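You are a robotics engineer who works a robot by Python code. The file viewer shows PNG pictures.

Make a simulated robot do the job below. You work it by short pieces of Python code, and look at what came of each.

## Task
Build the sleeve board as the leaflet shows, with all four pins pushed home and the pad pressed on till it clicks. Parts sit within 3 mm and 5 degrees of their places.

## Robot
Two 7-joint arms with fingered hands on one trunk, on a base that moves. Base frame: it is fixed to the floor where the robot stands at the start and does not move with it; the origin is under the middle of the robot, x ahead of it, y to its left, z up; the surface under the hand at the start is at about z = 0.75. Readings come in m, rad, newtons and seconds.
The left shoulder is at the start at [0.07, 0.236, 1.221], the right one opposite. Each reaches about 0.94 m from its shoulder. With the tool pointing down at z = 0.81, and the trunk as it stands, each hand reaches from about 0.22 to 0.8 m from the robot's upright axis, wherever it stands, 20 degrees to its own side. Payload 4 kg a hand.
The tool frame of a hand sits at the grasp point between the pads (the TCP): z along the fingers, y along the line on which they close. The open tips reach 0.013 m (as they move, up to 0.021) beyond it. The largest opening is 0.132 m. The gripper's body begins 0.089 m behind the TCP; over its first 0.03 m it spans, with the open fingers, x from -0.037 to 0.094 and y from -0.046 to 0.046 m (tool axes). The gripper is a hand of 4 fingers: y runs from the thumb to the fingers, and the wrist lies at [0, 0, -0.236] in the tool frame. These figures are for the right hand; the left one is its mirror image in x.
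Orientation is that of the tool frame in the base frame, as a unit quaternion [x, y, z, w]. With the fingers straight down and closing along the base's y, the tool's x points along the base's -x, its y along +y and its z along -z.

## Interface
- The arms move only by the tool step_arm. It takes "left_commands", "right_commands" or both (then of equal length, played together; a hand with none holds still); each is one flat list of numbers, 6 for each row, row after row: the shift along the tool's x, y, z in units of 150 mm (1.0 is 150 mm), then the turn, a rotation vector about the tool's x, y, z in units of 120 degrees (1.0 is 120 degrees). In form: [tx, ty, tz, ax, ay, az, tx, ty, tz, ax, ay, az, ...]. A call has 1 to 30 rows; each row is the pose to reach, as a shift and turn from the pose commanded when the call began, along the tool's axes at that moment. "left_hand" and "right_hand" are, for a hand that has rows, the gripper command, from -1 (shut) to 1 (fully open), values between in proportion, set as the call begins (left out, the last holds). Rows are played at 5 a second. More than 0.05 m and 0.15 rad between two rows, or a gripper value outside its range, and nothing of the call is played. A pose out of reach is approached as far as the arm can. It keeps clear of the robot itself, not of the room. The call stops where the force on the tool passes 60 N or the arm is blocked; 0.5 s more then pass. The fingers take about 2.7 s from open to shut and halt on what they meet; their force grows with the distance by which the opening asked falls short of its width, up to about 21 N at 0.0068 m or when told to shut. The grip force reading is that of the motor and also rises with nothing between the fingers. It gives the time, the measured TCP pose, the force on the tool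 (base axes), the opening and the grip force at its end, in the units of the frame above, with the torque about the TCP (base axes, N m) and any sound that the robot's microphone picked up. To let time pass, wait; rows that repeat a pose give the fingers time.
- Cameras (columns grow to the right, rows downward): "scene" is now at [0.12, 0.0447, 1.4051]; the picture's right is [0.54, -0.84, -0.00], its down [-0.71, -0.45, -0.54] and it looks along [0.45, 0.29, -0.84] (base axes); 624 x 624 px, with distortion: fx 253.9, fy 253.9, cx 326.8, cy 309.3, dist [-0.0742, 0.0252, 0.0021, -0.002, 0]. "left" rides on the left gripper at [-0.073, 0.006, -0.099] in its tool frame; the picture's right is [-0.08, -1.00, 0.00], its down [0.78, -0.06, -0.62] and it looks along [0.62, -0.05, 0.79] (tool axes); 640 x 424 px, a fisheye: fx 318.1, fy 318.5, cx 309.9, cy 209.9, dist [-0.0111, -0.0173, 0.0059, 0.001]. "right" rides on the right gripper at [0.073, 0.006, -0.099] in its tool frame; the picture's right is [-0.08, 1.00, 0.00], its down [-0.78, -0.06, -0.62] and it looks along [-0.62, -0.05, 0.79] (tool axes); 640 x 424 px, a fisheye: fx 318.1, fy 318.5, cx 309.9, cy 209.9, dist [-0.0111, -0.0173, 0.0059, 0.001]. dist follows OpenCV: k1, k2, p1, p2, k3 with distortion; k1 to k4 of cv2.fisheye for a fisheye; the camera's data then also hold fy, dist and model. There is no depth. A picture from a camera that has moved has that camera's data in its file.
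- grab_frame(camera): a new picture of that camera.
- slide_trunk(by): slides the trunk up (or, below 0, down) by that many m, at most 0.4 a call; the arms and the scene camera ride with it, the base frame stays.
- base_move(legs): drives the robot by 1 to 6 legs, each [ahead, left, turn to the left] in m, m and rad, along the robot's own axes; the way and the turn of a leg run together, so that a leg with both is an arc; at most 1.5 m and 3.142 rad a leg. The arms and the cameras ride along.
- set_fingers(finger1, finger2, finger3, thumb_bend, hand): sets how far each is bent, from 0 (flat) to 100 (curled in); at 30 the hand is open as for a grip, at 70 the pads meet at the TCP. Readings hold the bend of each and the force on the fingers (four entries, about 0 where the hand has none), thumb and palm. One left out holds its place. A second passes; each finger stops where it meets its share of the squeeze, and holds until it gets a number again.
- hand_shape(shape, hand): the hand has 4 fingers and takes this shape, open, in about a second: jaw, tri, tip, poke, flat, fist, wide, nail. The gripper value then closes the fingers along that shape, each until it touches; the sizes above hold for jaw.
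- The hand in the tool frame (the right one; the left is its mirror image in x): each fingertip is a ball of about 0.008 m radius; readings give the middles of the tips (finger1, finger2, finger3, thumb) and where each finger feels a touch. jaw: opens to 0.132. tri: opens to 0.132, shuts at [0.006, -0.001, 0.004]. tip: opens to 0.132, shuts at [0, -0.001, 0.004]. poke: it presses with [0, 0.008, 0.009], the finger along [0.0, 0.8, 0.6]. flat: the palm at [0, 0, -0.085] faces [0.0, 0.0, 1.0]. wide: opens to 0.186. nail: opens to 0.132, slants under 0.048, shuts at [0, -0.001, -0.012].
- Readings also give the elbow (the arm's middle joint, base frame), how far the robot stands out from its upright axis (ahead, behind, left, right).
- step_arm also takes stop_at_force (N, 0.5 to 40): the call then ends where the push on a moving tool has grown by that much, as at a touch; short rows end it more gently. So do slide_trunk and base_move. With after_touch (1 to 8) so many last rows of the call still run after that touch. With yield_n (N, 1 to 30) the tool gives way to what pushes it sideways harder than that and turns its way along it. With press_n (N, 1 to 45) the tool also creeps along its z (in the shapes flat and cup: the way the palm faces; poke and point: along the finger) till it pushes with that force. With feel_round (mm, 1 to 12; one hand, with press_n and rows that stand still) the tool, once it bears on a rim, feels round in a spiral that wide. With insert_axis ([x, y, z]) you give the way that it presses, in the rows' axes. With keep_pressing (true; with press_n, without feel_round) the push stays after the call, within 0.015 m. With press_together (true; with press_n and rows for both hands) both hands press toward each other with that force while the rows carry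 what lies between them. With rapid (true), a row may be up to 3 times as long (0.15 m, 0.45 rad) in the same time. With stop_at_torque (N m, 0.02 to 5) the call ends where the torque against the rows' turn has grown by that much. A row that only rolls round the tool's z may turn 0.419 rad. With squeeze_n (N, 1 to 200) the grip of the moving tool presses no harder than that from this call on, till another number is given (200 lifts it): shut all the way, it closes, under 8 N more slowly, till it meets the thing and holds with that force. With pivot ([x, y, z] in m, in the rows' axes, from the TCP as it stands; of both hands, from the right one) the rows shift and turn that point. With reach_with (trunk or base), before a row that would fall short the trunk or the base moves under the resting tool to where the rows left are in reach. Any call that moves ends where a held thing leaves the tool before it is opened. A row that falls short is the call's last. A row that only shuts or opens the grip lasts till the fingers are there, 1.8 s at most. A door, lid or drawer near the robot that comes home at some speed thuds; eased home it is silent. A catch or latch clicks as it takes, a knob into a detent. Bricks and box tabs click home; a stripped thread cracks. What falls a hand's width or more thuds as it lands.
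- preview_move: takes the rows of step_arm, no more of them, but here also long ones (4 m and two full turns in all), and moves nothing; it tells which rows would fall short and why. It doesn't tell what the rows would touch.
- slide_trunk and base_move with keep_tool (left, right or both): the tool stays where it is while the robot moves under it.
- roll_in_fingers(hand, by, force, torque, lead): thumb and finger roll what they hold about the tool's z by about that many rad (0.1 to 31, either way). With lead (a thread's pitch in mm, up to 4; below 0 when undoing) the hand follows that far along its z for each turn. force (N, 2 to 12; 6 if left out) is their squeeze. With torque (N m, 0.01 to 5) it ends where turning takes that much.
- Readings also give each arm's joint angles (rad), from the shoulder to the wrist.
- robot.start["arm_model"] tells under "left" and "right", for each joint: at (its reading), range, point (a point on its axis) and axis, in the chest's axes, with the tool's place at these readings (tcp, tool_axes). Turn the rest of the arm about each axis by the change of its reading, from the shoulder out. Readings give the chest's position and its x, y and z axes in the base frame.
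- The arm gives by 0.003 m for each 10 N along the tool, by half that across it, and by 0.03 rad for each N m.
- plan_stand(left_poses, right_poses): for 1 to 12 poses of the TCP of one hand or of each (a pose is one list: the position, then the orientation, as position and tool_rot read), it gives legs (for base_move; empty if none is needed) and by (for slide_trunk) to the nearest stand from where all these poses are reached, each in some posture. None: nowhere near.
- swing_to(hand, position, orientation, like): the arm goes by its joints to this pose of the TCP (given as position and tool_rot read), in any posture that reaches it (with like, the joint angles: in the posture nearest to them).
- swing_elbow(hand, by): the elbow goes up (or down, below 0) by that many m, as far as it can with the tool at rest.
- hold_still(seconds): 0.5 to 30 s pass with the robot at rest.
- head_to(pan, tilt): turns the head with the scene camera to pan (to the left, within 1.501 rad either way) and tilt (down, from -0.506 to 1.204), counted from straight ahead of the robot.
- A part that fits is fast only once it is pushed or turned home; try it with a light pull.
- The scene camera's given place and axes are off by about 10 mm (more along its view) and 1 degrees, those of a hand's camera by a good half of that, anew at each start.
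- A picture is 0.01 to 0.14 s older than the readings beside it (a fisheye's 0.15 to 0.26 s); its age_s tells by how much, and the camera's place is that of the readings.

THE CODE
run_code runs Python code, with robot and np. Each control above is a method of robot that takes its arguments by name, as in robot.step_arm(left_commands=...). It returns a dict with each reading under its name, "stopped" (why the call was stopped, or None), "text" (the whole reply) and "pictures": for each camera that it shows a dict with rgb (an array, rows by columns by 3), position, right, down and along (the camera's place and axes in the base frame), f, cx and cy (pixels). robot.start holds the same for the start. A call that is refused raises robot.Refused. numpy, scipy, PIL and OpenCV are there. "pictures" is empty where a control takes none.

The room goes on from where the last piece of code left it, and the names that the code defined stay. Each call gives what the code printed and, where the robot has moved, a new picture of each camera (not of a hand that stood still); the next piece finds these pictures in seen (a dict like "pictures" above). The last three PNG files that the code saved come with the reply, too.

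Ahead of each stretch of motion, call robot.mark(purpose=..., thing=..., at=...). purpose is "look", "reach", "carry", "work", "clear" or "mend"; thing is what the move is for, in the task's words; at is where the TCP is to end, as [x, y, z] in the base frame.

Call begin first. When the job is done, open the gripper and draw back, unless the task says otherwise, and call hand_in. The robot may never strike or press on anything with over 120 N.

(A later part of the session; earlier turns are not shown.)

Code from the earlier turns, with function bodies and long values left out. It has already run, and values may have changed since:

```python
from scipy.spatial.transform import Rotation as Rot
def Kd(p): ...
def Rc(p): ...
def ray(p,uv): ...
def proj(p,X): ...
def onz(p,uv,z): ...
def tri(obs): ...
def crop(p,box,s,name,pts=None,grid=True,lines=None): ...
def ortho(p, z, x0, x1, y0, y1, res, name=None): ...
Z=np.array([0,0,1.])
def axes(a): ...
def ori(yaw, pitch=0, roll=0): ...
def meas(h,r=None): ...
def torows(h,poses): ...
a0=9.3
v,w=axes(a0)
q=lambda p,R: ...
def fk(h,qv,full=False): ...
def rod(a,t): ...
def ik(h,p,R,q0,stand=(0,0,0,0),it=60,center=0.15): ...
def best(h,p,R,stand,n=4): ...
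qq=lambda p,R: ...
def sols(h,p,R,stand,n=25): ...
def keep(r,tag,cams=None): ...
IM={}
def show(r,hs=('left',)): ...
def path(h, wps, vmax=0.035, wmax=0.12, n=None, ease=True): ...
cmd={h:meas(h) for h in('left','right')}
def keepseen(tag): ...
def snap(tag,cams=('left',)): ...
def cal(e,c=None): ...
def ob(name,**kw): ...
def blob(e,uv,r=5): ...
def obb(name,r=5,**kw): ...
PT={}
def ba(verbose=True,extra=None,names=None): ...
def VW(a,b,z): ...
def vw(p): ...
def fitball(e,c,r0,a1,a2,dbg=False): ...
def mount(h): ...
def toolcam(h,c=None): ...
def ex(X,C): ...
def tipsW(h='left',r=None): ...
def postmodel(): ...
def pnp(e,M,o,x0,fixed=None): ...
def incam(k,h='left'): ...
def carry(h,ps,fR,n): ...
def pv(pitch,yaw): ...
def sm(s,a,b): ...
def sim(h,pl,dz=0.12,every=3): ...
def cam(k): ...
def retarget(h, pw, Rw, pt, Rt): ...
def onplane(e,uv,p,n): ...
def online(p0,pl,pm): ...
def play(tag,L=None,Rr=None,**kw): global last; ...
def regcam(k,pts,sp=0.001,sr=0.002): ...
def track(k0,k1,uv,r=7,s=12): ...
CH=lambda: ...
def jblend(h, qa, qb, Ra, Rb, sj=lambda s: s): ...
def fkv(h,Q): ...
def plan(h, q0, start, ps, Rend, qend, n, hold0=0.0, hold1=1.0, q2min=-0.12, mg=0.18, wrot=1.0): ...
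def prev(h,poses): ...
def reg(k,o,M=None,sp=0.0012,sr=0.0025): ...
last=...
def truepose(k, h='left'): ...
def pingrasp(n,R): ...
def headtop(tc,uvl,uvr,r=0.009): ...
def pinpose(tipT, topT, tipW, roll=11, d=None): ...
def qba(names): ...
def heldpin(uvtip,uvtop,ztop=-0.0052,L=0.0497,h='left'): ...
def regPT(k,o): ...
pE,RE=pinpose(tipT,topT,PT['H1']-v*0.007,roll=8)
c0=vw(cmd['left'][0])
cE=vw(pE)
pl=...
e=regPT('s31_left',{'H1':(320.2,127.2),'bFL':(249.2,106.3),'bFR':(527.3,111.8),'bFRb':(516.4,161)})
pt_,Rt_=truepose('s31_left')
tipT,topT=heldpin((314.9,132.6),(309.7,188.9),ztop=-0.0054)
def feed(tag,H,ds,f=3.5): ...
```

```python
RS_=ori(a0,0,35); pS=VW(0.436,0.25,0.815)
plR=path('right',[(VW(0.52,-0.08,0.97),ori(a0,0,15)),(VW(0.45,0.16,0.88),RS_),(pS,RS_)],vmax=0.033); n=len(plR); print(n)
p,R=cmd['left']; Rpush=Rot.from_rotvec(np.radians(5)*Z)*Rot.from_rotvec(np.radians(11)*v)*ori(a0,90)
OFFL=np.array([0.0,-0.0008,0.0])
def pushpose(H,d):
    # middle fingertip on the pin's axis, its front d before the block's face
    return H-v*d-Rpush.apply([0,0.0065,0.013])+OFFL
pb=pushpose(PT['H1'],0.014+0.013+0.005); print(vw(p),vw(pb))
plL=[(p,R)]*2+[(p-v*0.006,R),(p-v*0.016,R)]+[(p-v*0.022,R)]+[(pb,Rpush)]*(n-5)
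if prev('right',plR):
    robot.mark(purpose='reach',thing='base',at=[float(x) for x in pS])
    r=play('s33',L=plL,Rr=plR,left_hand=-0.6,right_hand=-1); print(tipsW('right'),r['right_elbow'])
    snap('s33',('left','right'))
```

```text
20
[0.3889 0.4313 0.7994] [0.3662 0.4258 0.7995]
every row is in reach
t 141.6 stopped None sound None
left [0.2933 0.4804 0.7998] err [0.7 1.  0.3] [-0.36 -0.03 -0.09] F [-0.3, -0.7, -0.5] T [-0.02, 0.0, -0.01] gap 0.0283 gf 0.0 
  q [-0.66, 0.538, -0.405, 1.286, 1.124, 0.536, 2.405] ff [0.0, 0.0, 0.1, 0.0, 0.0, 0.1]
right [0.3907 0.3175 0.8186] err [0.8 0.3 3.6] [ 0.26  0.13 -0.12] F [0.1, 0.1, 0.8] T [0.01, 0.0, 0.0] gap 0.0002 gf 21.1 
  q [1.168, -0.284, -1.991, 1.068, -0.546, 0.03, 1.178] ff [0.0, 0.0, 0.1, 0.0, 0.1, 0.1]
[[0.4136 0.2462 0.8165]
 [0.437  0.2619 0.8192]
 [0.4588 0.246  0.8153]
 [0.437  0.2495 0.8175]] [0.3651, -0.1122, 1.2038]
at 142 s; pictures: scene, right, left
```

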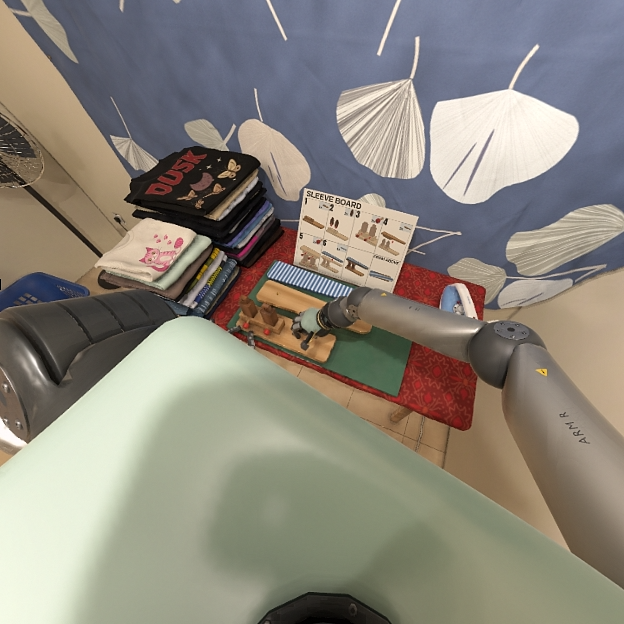

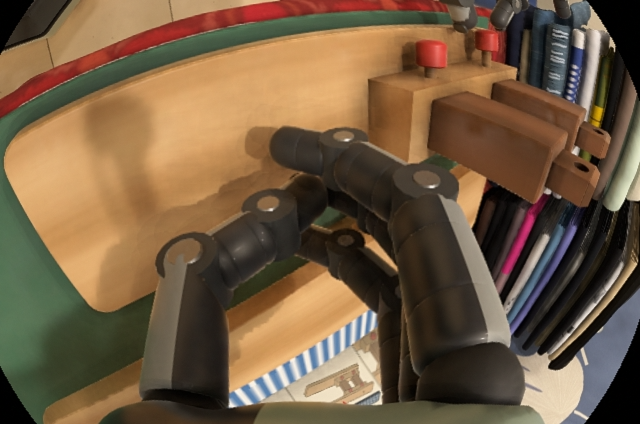

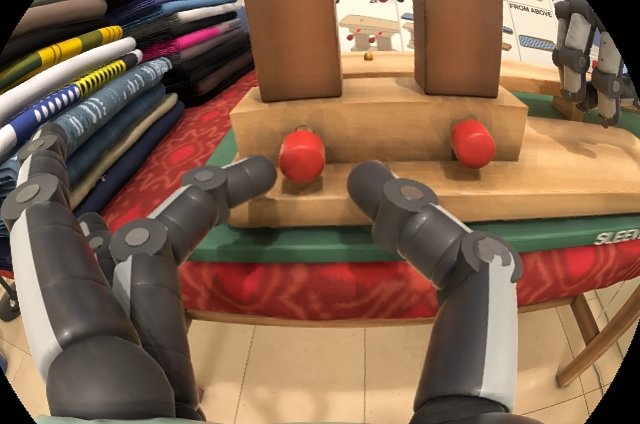

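```python
p,R=cmd['right']
robot.mark(purpose='work',thing='base',at=[float(x) for x in VW(0.436,0.25,0.793)])
r=play('s34',Rr=path('right',[(p-Z*0.02,R)],n=2))
p,R=cmd['right']; ax=[float(x) for x in R.inv().apply(-Z)]
r=play('s34',Rr=[(p,R)]*8,press_n=24,insert_axis=ax,keep_pressing=True); print(tipsW('right'))
snap('s34',('right',)); crop(IM['s34_right'],(360,0,560,130),6,'a.png')
```

```text
t 142.5 stopped None sound None
right [0.3899 0.3199 0.7981] err [0.  2.7 3.1] [0.39 0.33 0.06] F [0.6, 0.1, -0.3] T [0.0, -0.01, 0.0] gap 0.0002 gf 21.1 
  q [1.124, -0.305, -2.014, 0.995, -0.525, 0.052, 1.143] ff [0.0, 0.0, 0.1, 0.0, 0.2, 0.0]
t 144.2 stopped None sound None
right [0.391  0.3186 0.7937] err [0. 0. 0.] [ 0.72  0.32 -0.2 ] F [0.9, -6.4, 23.5] T [-0.04, 0.2, 0.07] gap 0.0002 gf 5.2 
  q [1.105, -0.316, -2.018, 0.955, -0.515, 0.07, 1.126] ff [12.3, 0.0, 3.6, 0.0, 11.0, 0.0]
[[0.4143 0.2497 0.7925]
 [0.4375 0.2648 0.7954]
 [0.4608 0.255  0.7919]
 [0.4364 0.2506 0.7942]]
at 144 s; pictures: scene, right, a.png
```

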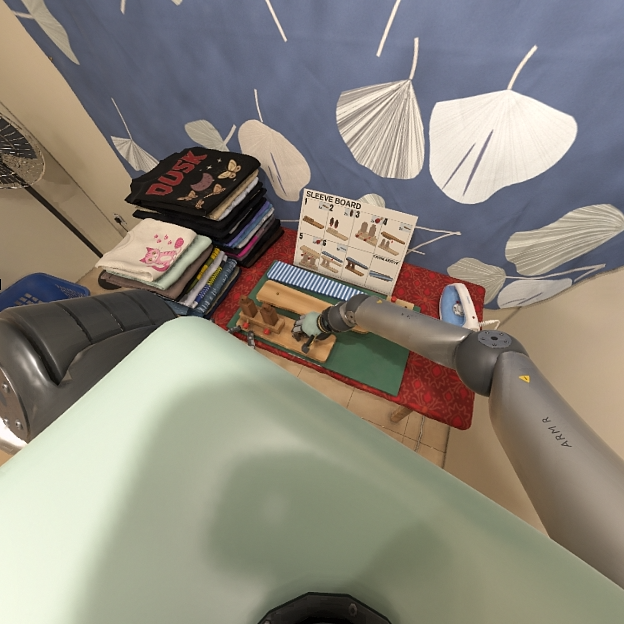

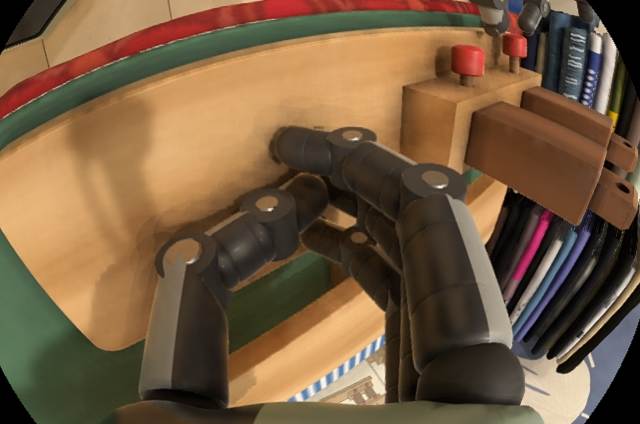

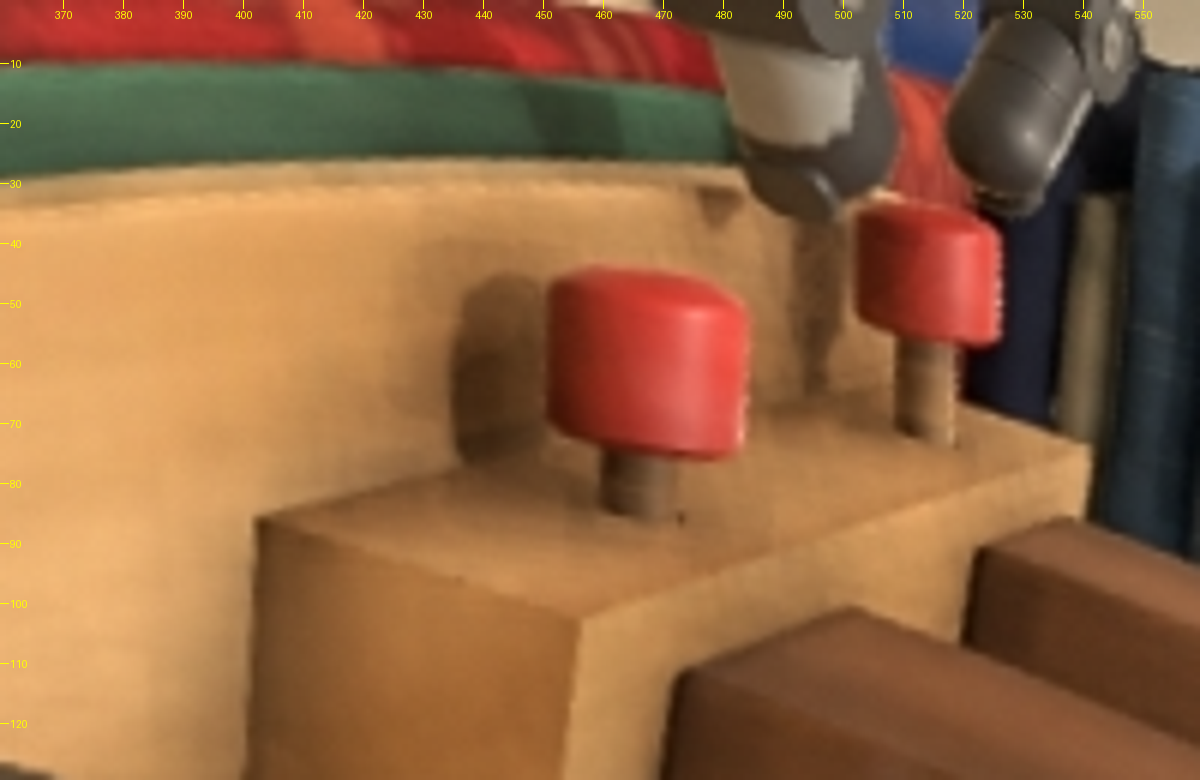

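```python
robot.mark(purpose='work',thing='pin',at=[float(x) for x in pushpose(PT['H1'],0.014)])
r=play('s35',L=[cmd['left']],left_hand=-1); print(tipsW())
pl=[(pushpose(PT['H1'],d),Rpush) for d in(0.029,0.026,0.023,0.020,0.018,0.016,0.014,0.012,0.010,0.009,0.009)]
r=play('s35',L=pl,stop_at_force=15); print(tipsW(),r['right_ft_force'])
snap('s35',('left','right')); crop(IM['s35_right'],(360,0,560,130),6,'a.png')
```

```text
t 146.9 stopped None sound None
left [0.293  0.4794 0.7986] err [ 0.4  0.  -0.9] [-0.2  -0.02  0.06] F [0.4, 0.4, -0.4] T [0.01, 0.02, -0.02] gap 0.0 gf 21.1 
  q [-0.656, 0.538, -0.403, 1.279, 1.121, 0.538, 2.41] ff [0.0, 0.1, 0.1, 0.0, 0.0, 0.0]
[[0.3591 0.5073 0.8373]
 [0.369  0.4301 0.7994]
 [0.3596 0.5147 0.7923]
 [0.3704 0.4196 0.7973]]
t 149.2 stopped None sound None
left [0.3081 0.4821 0.7994] err [-7.2 -1.  -0.1] [-0.2  -0.02  0.06] F [-12.4, -0.5, 1.7] T [-0.01, -0.05, 0.05] gap 0.0 gf 21.4 
  q [-0.627, 0.545, -0.4, 1.278, 1.093, 0.518, 2.395] ff [0.0, 0.0, 0.1, 0.1, 0.0, 0.1]
[[0.38   0.4972 0.8359]
 [0.3844 0.4303 0.8002]
 [0.3731 0.5172 0.7937]
 [0.3857 0.4198 0.7981]] [3.9, -5.5, 22.8]
at 149 s; pictures: scene, left, a.png
```

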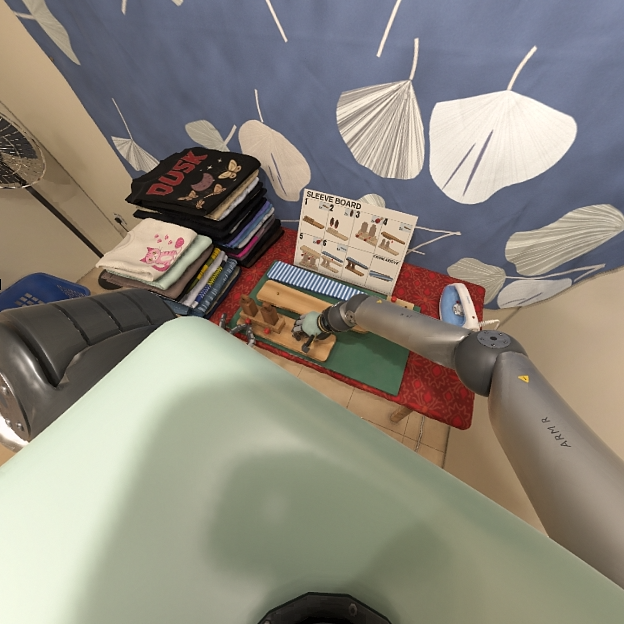

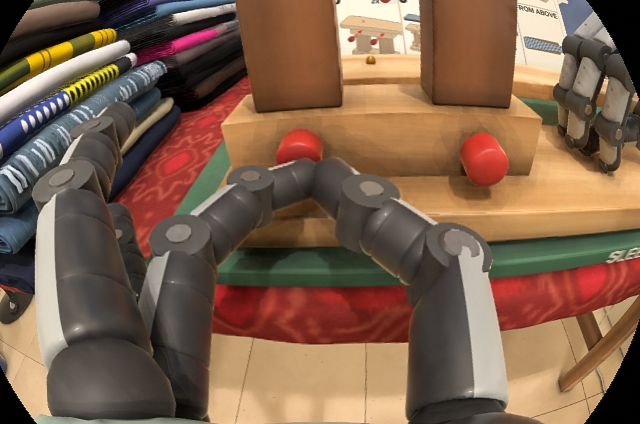

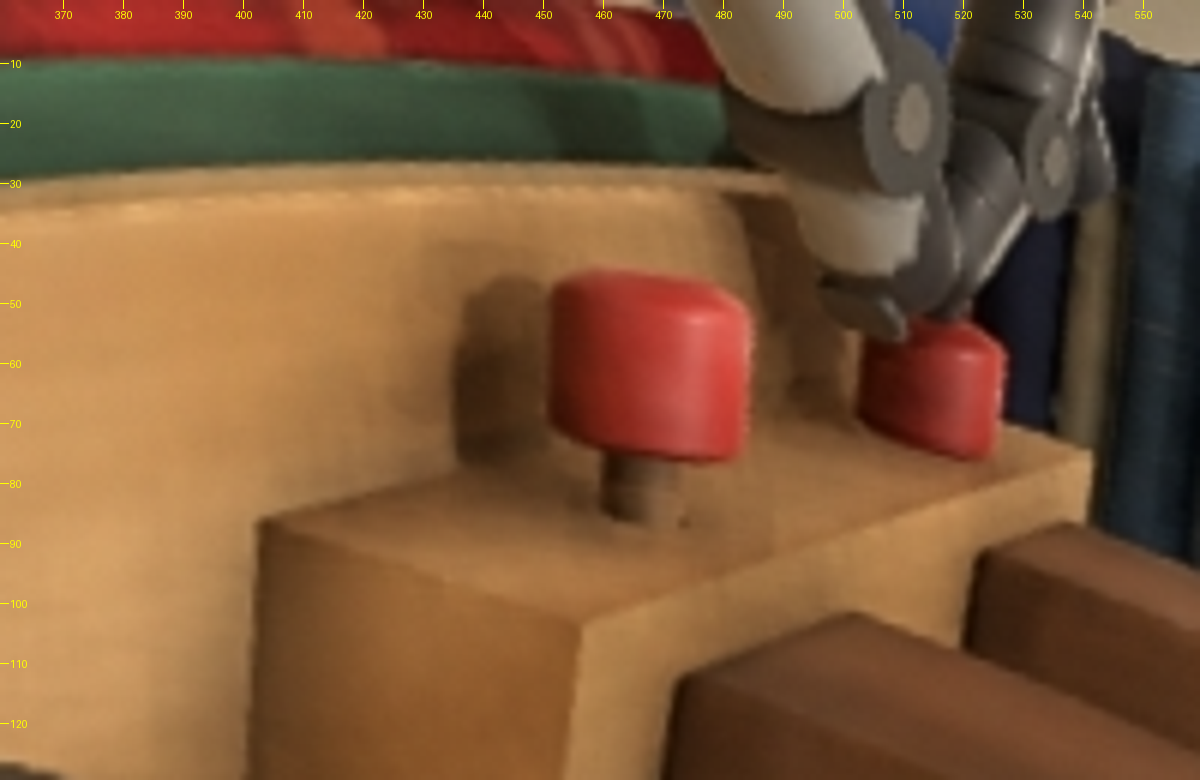

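```python
eR=reg('s35_right',{'bFRb':(402.3,86.4),'bFR':(456.3,103.8),'bFL':(541.4,74.8)},{n:tuple(vw(PT[n])) for n in('bFRb','bFR','bFL')},sp=0.002,sr=0.004)
def circ(c,r=0.009): return [c+r*(np.cos(a)*w+np.sin(a)*Z) for a in np.linspace(0,2*np.pi,25)]
crop(eR,(440,30,550,110),11,'a.png',lines=[circ(PT['H1']),circ(PT['H1']-v*0.014),circ(PT['H2'],0.004),circ(PT['H2']-v*0.008),circ(PT['H2']-v*0.022)])
```

```text
D [-2.9  0.2  0.1 -0.1  2.1 -1.2] res [-0.   0.3 -0.1 -0.2  0.2 -0.1]
at 149 s; pictures: a.png
```

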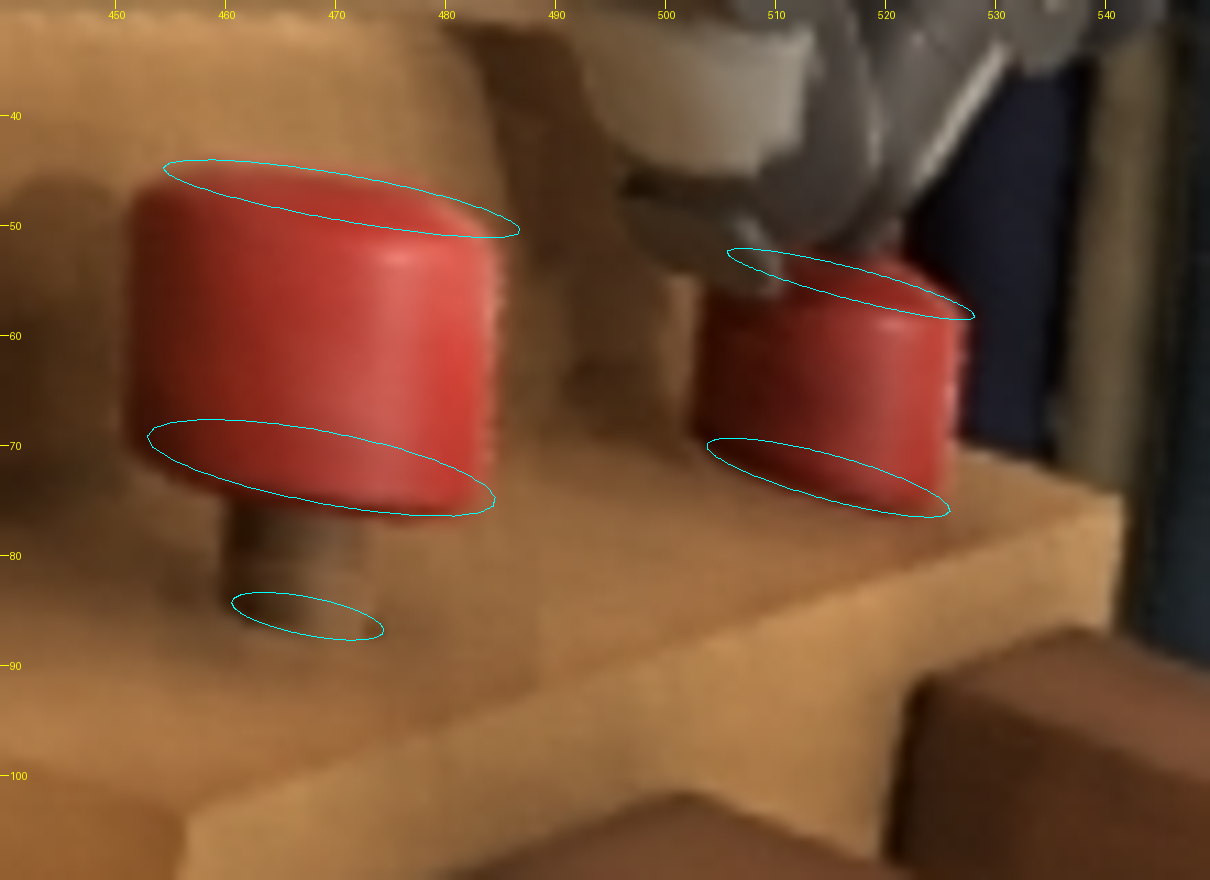

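```python
robot.mark(purpose='work',thing='pin',at=[float(x) for x in pushpose(PT['H2'],0.014)])
a=pushpose(PT['H1'],0.026); b=pushpose(PT['H2'],0.030)
r=play('s36',L=path('left',[(a,Rpush),((a+b)/2-v*0.005,Rpush),(b,Rpush)],vmax=0.018))
pl=[(pushpose(PT['H2'],d),Rpush) for d in(0.027,0.024,0.021,0.018,0.016,0.014,0.012,0.010,0.009,0.009)]
r=play('s36',L=pl,stop_at_force=15); print(tipsW(),r['right_ft_force'])
snap('s36',('left','right')); eR=cam('s35_right'); eR['rgb']=IM['s36_right']['rgb']
crop(eR,(440,30,550,110),11,'a.png',lines=[circ(PT['H1']),circ(PT['H1']-v*0.014),circ(PT['H2']),circ(PT['H2']-v*0.014)])
```

```text
t 151.1 stopped None sound None
left [0.3082 0.4004 0.7993] err [ 0.8 -0.  -0.3] [-0.2  -0.01 -0.1 ] F [-0.5, 0.4, -0.8] T [0.01, 0.01, 0.01] gap 0.0 gf 21.0 
  q [-0.632, 0.468, -0.506, 1.389, 1.133, 0.494, 2.229] ff [0.0, 0.1, 0.0, 0.0, 0.1, 0.0]
t 153.3 stopped None sound None
left [0.3208 0.4017 0.7986] err [-7.3 -2.1 -1. ] [-0.38  0.13 -0.08] F [-8.4, -2.3, 0.1] T [-0.01, -0.01, 0.04] gap 0.0 gf 20.9 
  q [-0.607, 0.475, -0.503, 1.395, 1.105, 0.471, 2.213] ff [0.1, 0.1, 0.1, 0.0, 0.0, 0.0]
[[0.3798 0.4159 0.8349]
 [0.3846 0.3477 0.7986]
 [0.3728 0.4359 0.7927]
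 [0.3852 0.3384 0.7973]] [2.8, -4.6, 22.8]
at 153 s; pictures: scene, left, a.png
```

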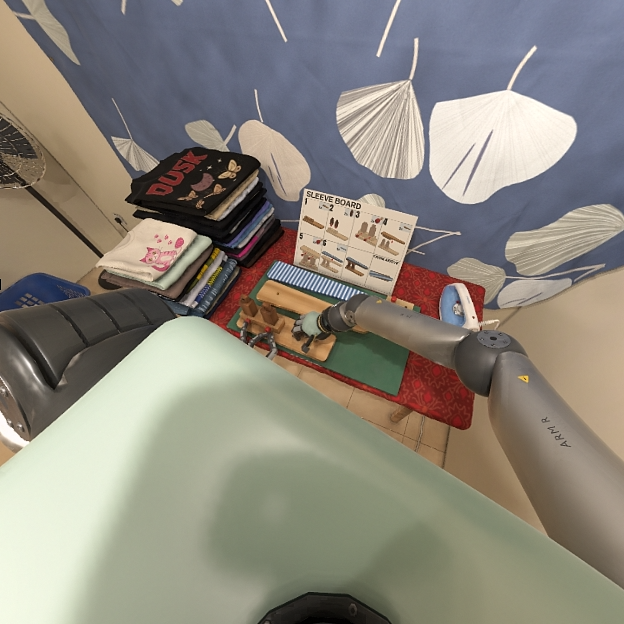

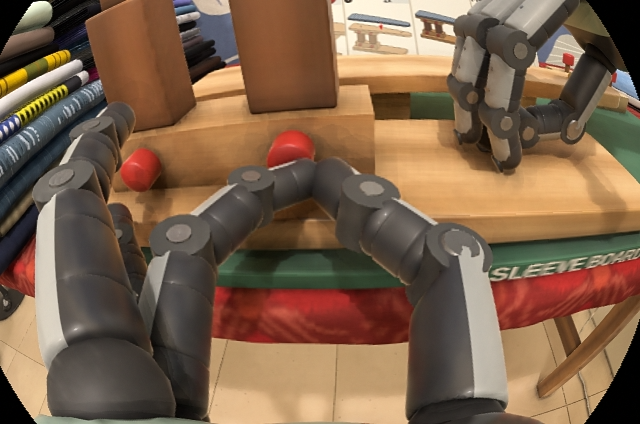

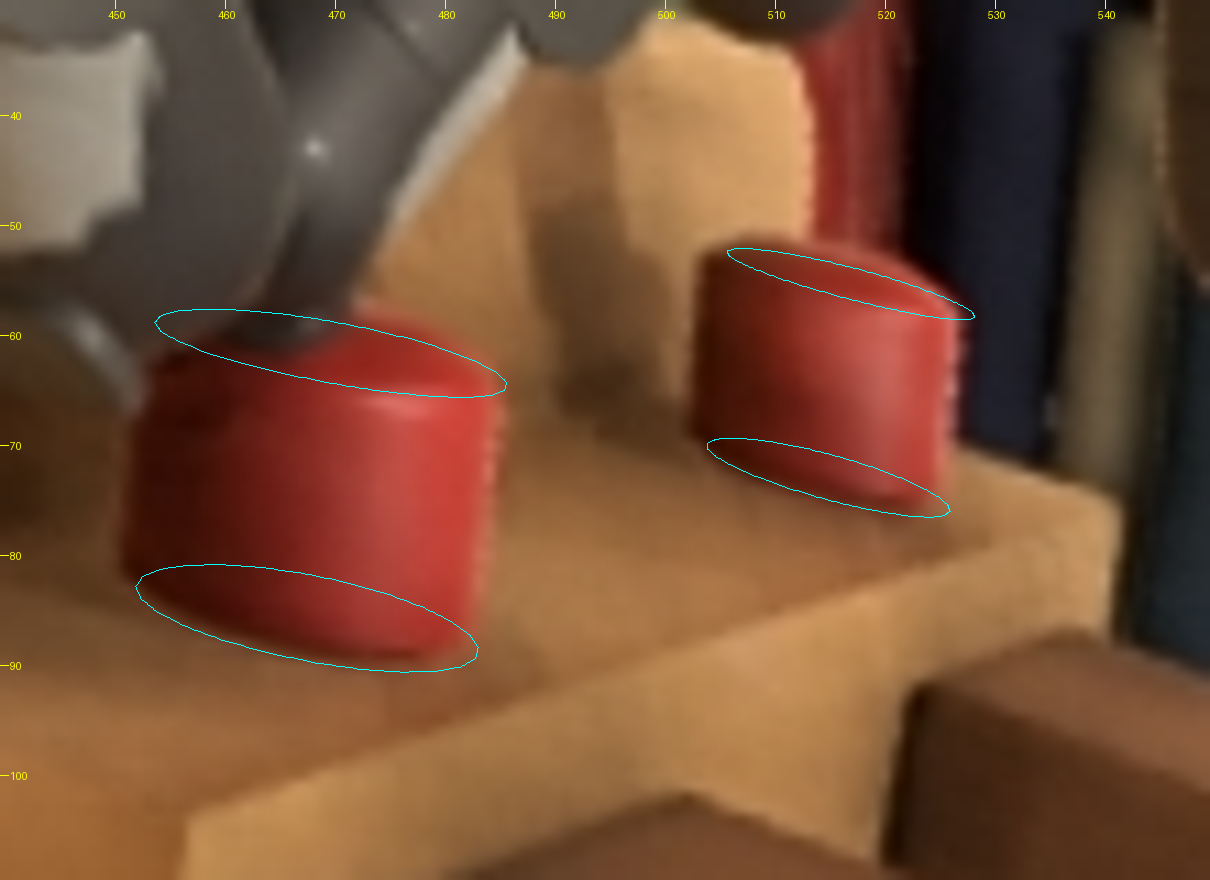

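```python
pl=[(pushpose(PT['H2'],d),Rpush) for d in(0.0075,0.006,0.005,0.005,0.005)]
r=play('s37',L=pl,stop_at_force=14); print(tipsW(),r['right_ft_force'],r.get('left_mean force'))
snap('s37',('left','right')); eR['rgb']=IM['s37_right']['rgb']
crop(eR,(440,30,550,110),11,'a.png',lines=[circ(PT['H1']),circ(PT['H1']-v*0.014),circ(PT['H2']),circ(PT['H2']-v*0.014)])
```

```text
t 154.5 stopped None sound None
left [0.3224 0.4024 0.7984] err [-9.7 -2.1 -1.2] [-0.22  0.14  0.08] F [-15.7, -3.5, 1.3] T [0.01, -0.06, 0.1] gap 0.0 gf 20.4 
  q [-0.604, 0.475, -0.503, 1.393, 1.103, 0.469, 2.211] ff [0.0, 0.1, 0.0, 0.1, 0.1, 0.0]
[[0.3813 0.4162 0.8349]
 [0.3851 0.3483 0.7994]
 [0.3743 0.4363 0.7927]
 [0.3873 0.3377 0.7969]] [5.1, -3.8, 23.5] [-16.89, -3.82, 1.68]
at 155 s; pictures: scene, a.png
```

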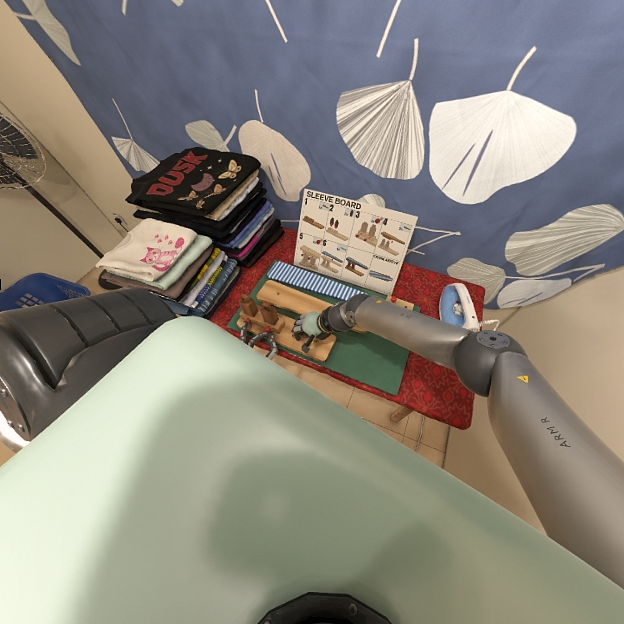

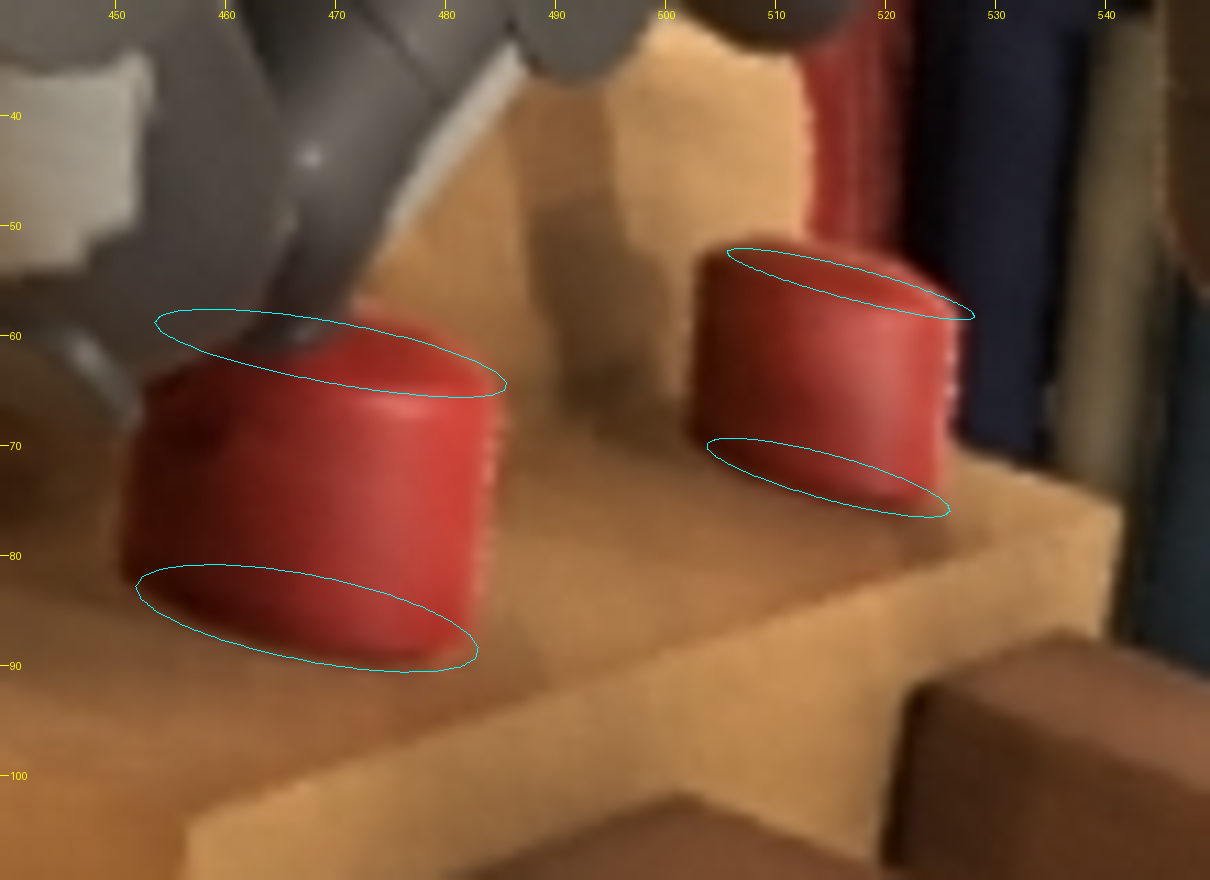

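```python
def pulltest(H,tag,R=Rpush,pre=[]):
    g=H-v*0.0112-R.apply([0,-0.0003,0.0038])+np.array([0.002,0.0005,0.001])
    robot.mark(purpose='work',thing='pin',at=[float(x) for x in g])
    b=g-v*0.017
    r=play(tag,L=pre+[(b,R),(b,R),(b+v*0.004,R),(b+v*0.011,R),(g,R)],left_hand=-0.55,stop_at_force=None) if False else play(tag,L=pre+[(b,R),(b,R),(b+v*0.004,R),(b+v*0.011,R),(g,R)],left_hand=-0.55)
    r=play(tag,L=[(g,R)],left_hand=-0.8); print(tipsW()); f0=np.array(r['left_ft_force']); p0=meas('left')[0]
    r=play(tag,L=[(g-v*d,R) for d in(0.001,0.002,0.002,0.002)]); print('pull',np.array(r['left_mean force'])@v,'from',f0@v,'moved',(meas('left')[0]-p0)@v)
    return g
g=pulltest(PT['H2'],'s38',pre=[(pushpose(PT['H2'],0.02),Rpush)])
snap('s38',('left','right')); eR['rgb']=IM['s38_right']['rgb']
crop(eR,(440,30,550,110),11,'a.png',lines=[circ(PT['H1']),circ(PT['H1']-v*0.014),circ(PT['H2']),circ(PT['H2']-v*0.014)])
```

```text
t 156.0 stopped None sound None
left [0.3303 0.4134 0.8007] err [-4.9 -0.1 -1.2] [-0.29 -0.06 -0.51] F [-4.7, -0.5, -0.2] T [0.02, 0.01, -0.15] gap 0.0299 gf 0.0 
  q [-0.593, 0.503, -0.504, 1.393, 1.103, 0.452, 2.232] ff [0.0, 0.0, 0.0, 0.0, 5.7, 0.1]
t 157.7 stopped None sound None
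left [0.3319 0.4143 0.802 ] err [-3.3  0.8  0.1] [-0.21  0.03 -0.42] F [-5.2, -1.3, 0.8] T [0.0, -0.04, -0.07] gap 0.0169 gf 13.8 
  q [-0.593, 0.504, -0.504, 1.396, 1.101, 0.449, 2.229] ff [0.1, 12.0, 0.0, 0.0, 15.0, 0.0]
[[0.3867 0.4368 0.8413]
 [0.3975 0.3683 0.8053]
 [0.3851 0.4472 0.7958]
 [0.398  0.3382 0.7993]]
t 158.7 stopped None sound None
left [0.3315 0.4146 0.8021] err [-1.7  1.4  0.2] [-0.28 -0.04  0.14] F [-1.3, 0.0, 0.3] T [-0.03, -0.04, -0.02] gap 0.0171 gf 7.8 
  q [-0.593, 0.501, -0.503, 1.395, 1.105, 0.45, 2.229] ff [0.1, 8.1, 0.4, 0.0, 9.7, 0.0]
pull -1.9028431665562378 from -5.341734692749767 moved -0.0003462611402316674
at 159 s; pictures: scene, left, a.png
```

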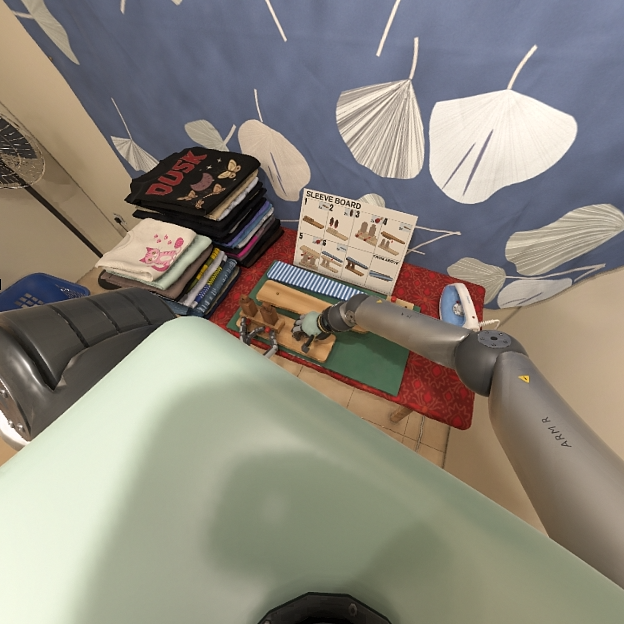

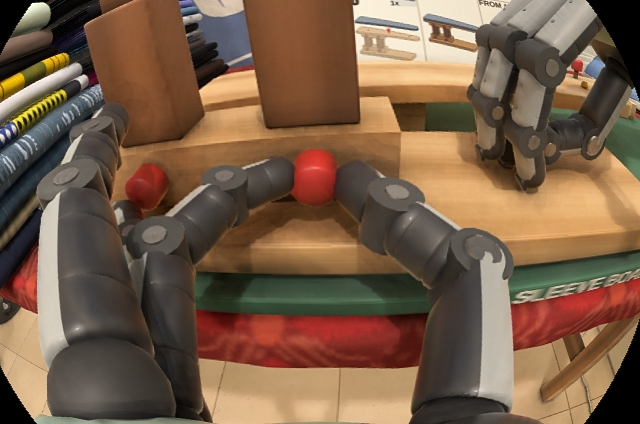

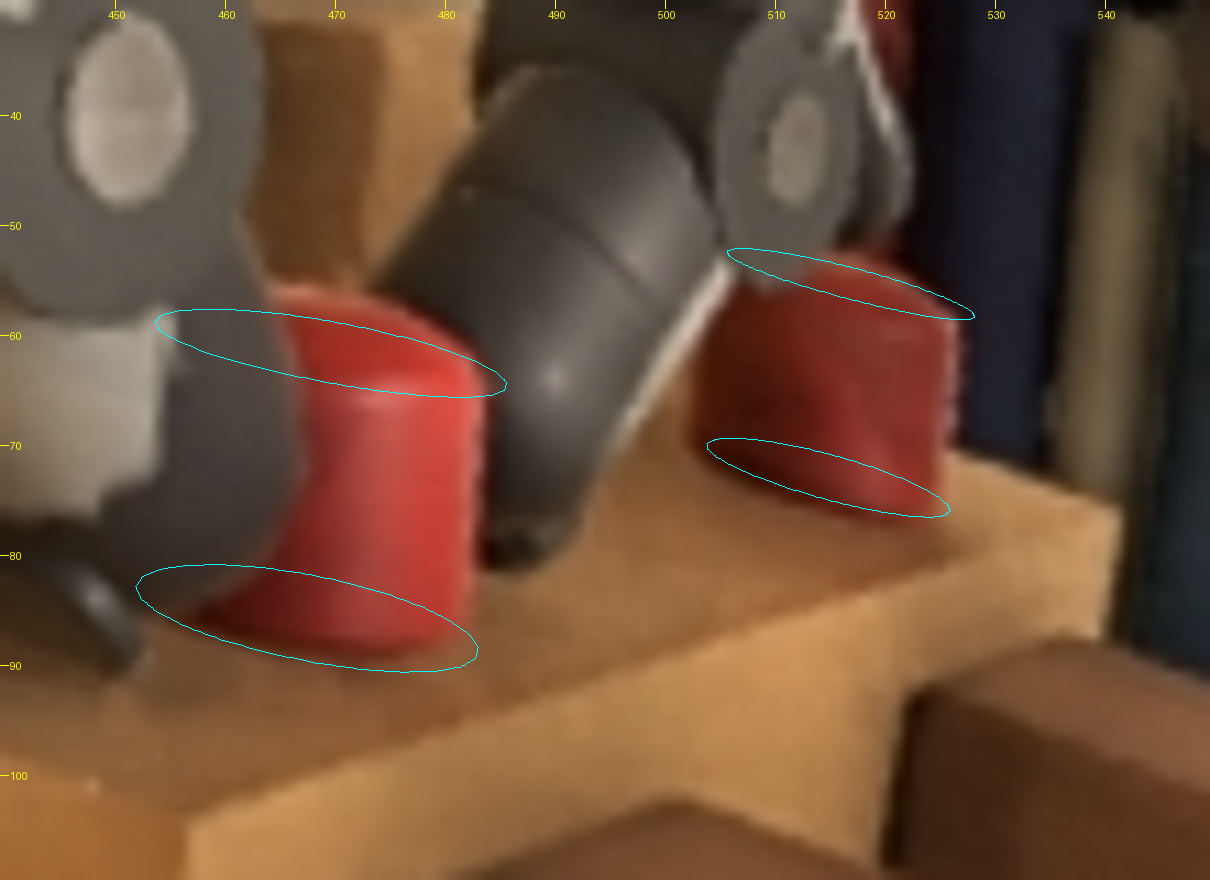

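```python
p0=meas('left')[0]
r=play('s39',L=[(g-v*d,Rpush) for d in(0.0035,0.005,0.006,0.006,0.006)]); print('pull',np.array(r['left_mean force'])@v,'moved',(meas('left')[0]-p0)@v)
snap('s39',('left','right')); eR['rgb']=IM['s39_right']['rgb']
crop(eR,(440,30,550,110),11,'a.png',lines=[circ(PT['H1']),circ(PT['H1']-v*0.014),circ(PT['H2']),circ(PT['H2']-v*0.014)])
```

```text
t 160.2 stopped None sound None
left [0.3291 0.4142 0.8024] err [-0.2  1.7  0.5] [-0.44 -0.12 -0.03] F [1.5, 0.1, -0.3] T [0.01, 0.03, 0.02] gap 0.0157 gf 3.4 
  q [-0.6, 0.499, -0.501, 1.396, 1.107, 0.456, 2.232] ff [0.0, 3.3, 0.1, 0.0, 3.2, 0.1]
pull 0.3305105010473472 moved -0.002433095247817697
at 160 s; pictures: scene, left, a.png
```

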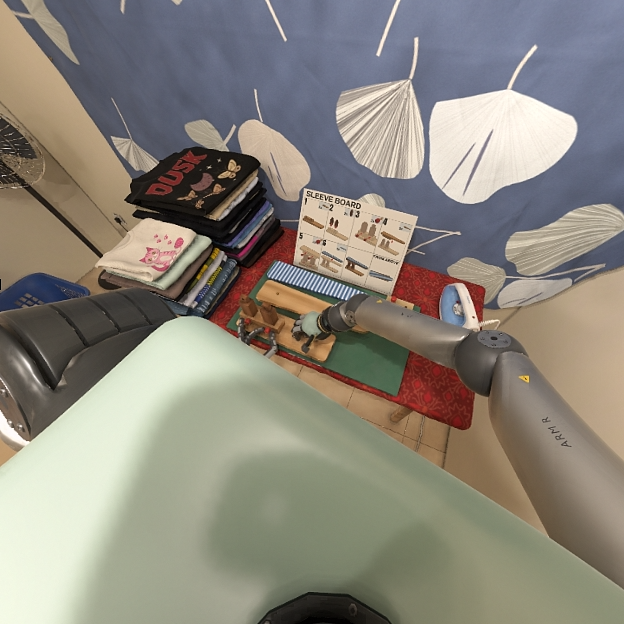

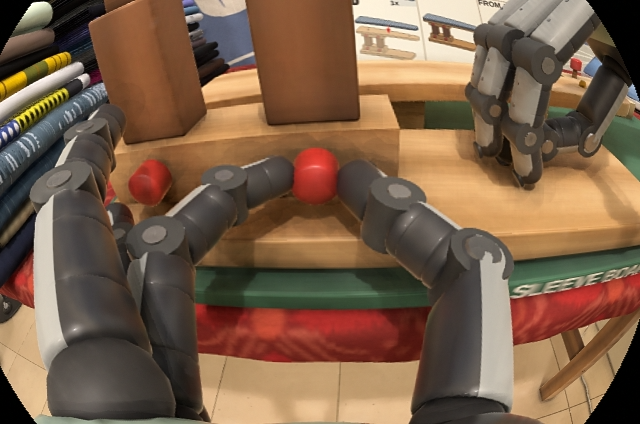

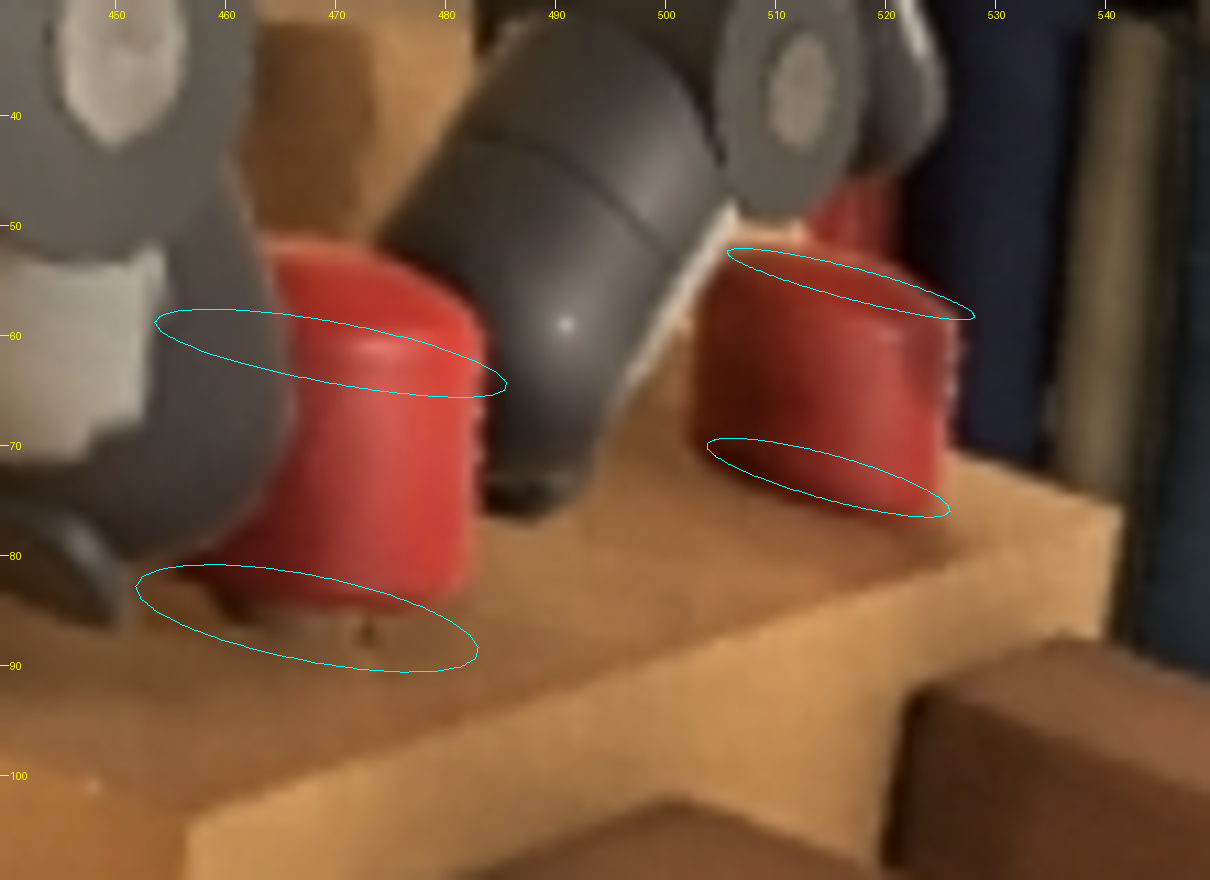

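```python
robot.mark(purpose='work',thing='pin',at=[float(x) for x in pushpose(PT['H2'],0.014)])
b=pushpose(PT['H2'],0.021)
r=play('s40',L=[(g-v*0.004,Rpush),(g-v*0.004,Rpush),(g-v*0.014,Rpush),(b,Rpush)],left_hand=-0.55)
r=play('s40',L=[(b,Rpush)],left_hand=-1)
pl=[(pushpose(PT['H2'],d),Rpush) for d in(0.017,0.014,0.011,0.008,0.005,0.003,0.002,0.002,0.002)]
r=play('s40',L=pl,stop_at_force=28); print(tipsW(),r['right_ft_force'],r.get('left_mean force'))
snap('s40',('left','right')); eR['rgb']=IM['s40_right']['rgb']
crop(eR,(440,30,550,110),11,'a.png',lines=[circ(PT['H1']),circ(PT['H1']-v*0.014),circ(PT['H2']),circ(PT['H2']-v*0.014)])
```

```text
t 161.5 stopped None sound None
left [0.3161 0.403  0.7982] err [-0.2  1.1 -1.4] [-0.28 -0.02 -0.02] F [0.3, -0.2, -0.3] T [-0.01, -0.01, 0.0] gap 0.0296 gf 0.0 
  q [-0.616, 0.475, -0.508, 1.391, 1.124, 0.482, 2.224] ff [0.1, 0.0, 0.0, 0.0, 0.0, 0.0]
t 163.2 stopped None sound None
left [0.3162 0.4031 0.7981] err [-0.1  1.2 -1.5] [-0.28 -0.02 -0.02] F [0.8, 0.2, 0.4] T [-0.02, -0.05, -0.02] gap 0.0002 gf 11.5 
  q [-0.616, 0.475, -0.508, 1.391, 1.122, 0.482, 2.225] ff [0.0, 0.0, 0.1, 0.0, 0.0, 0.0]
t 165.5 stopped None sound None
left [0.3293 0.402  0.7985] err [-5.7 -3.  -1.1] [-0.38  0.12  0.08] F [-10.0, -4.6, -0.5] T [0.03, 0.05, 0.06] gap 0.0002 gf 20.9 
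  q [-0.595, 0.478, -0.506, 1.395, 1.098, 0.461, 2.208] ff [0.1, 0.1, 0.5, 0.1, 0.0, 0.0]
[[0.3883 0.4157 0.8352]
 [0.394  0.3458 0.798 ]
 [0.386  0.4257 0.7897]
 [0.394  0.3352 0.7969]] [5.5, -3.2, 24.5] [-11.63, -5.55, -0.84]
at 165 s; pictures: scene, left, a.png
```

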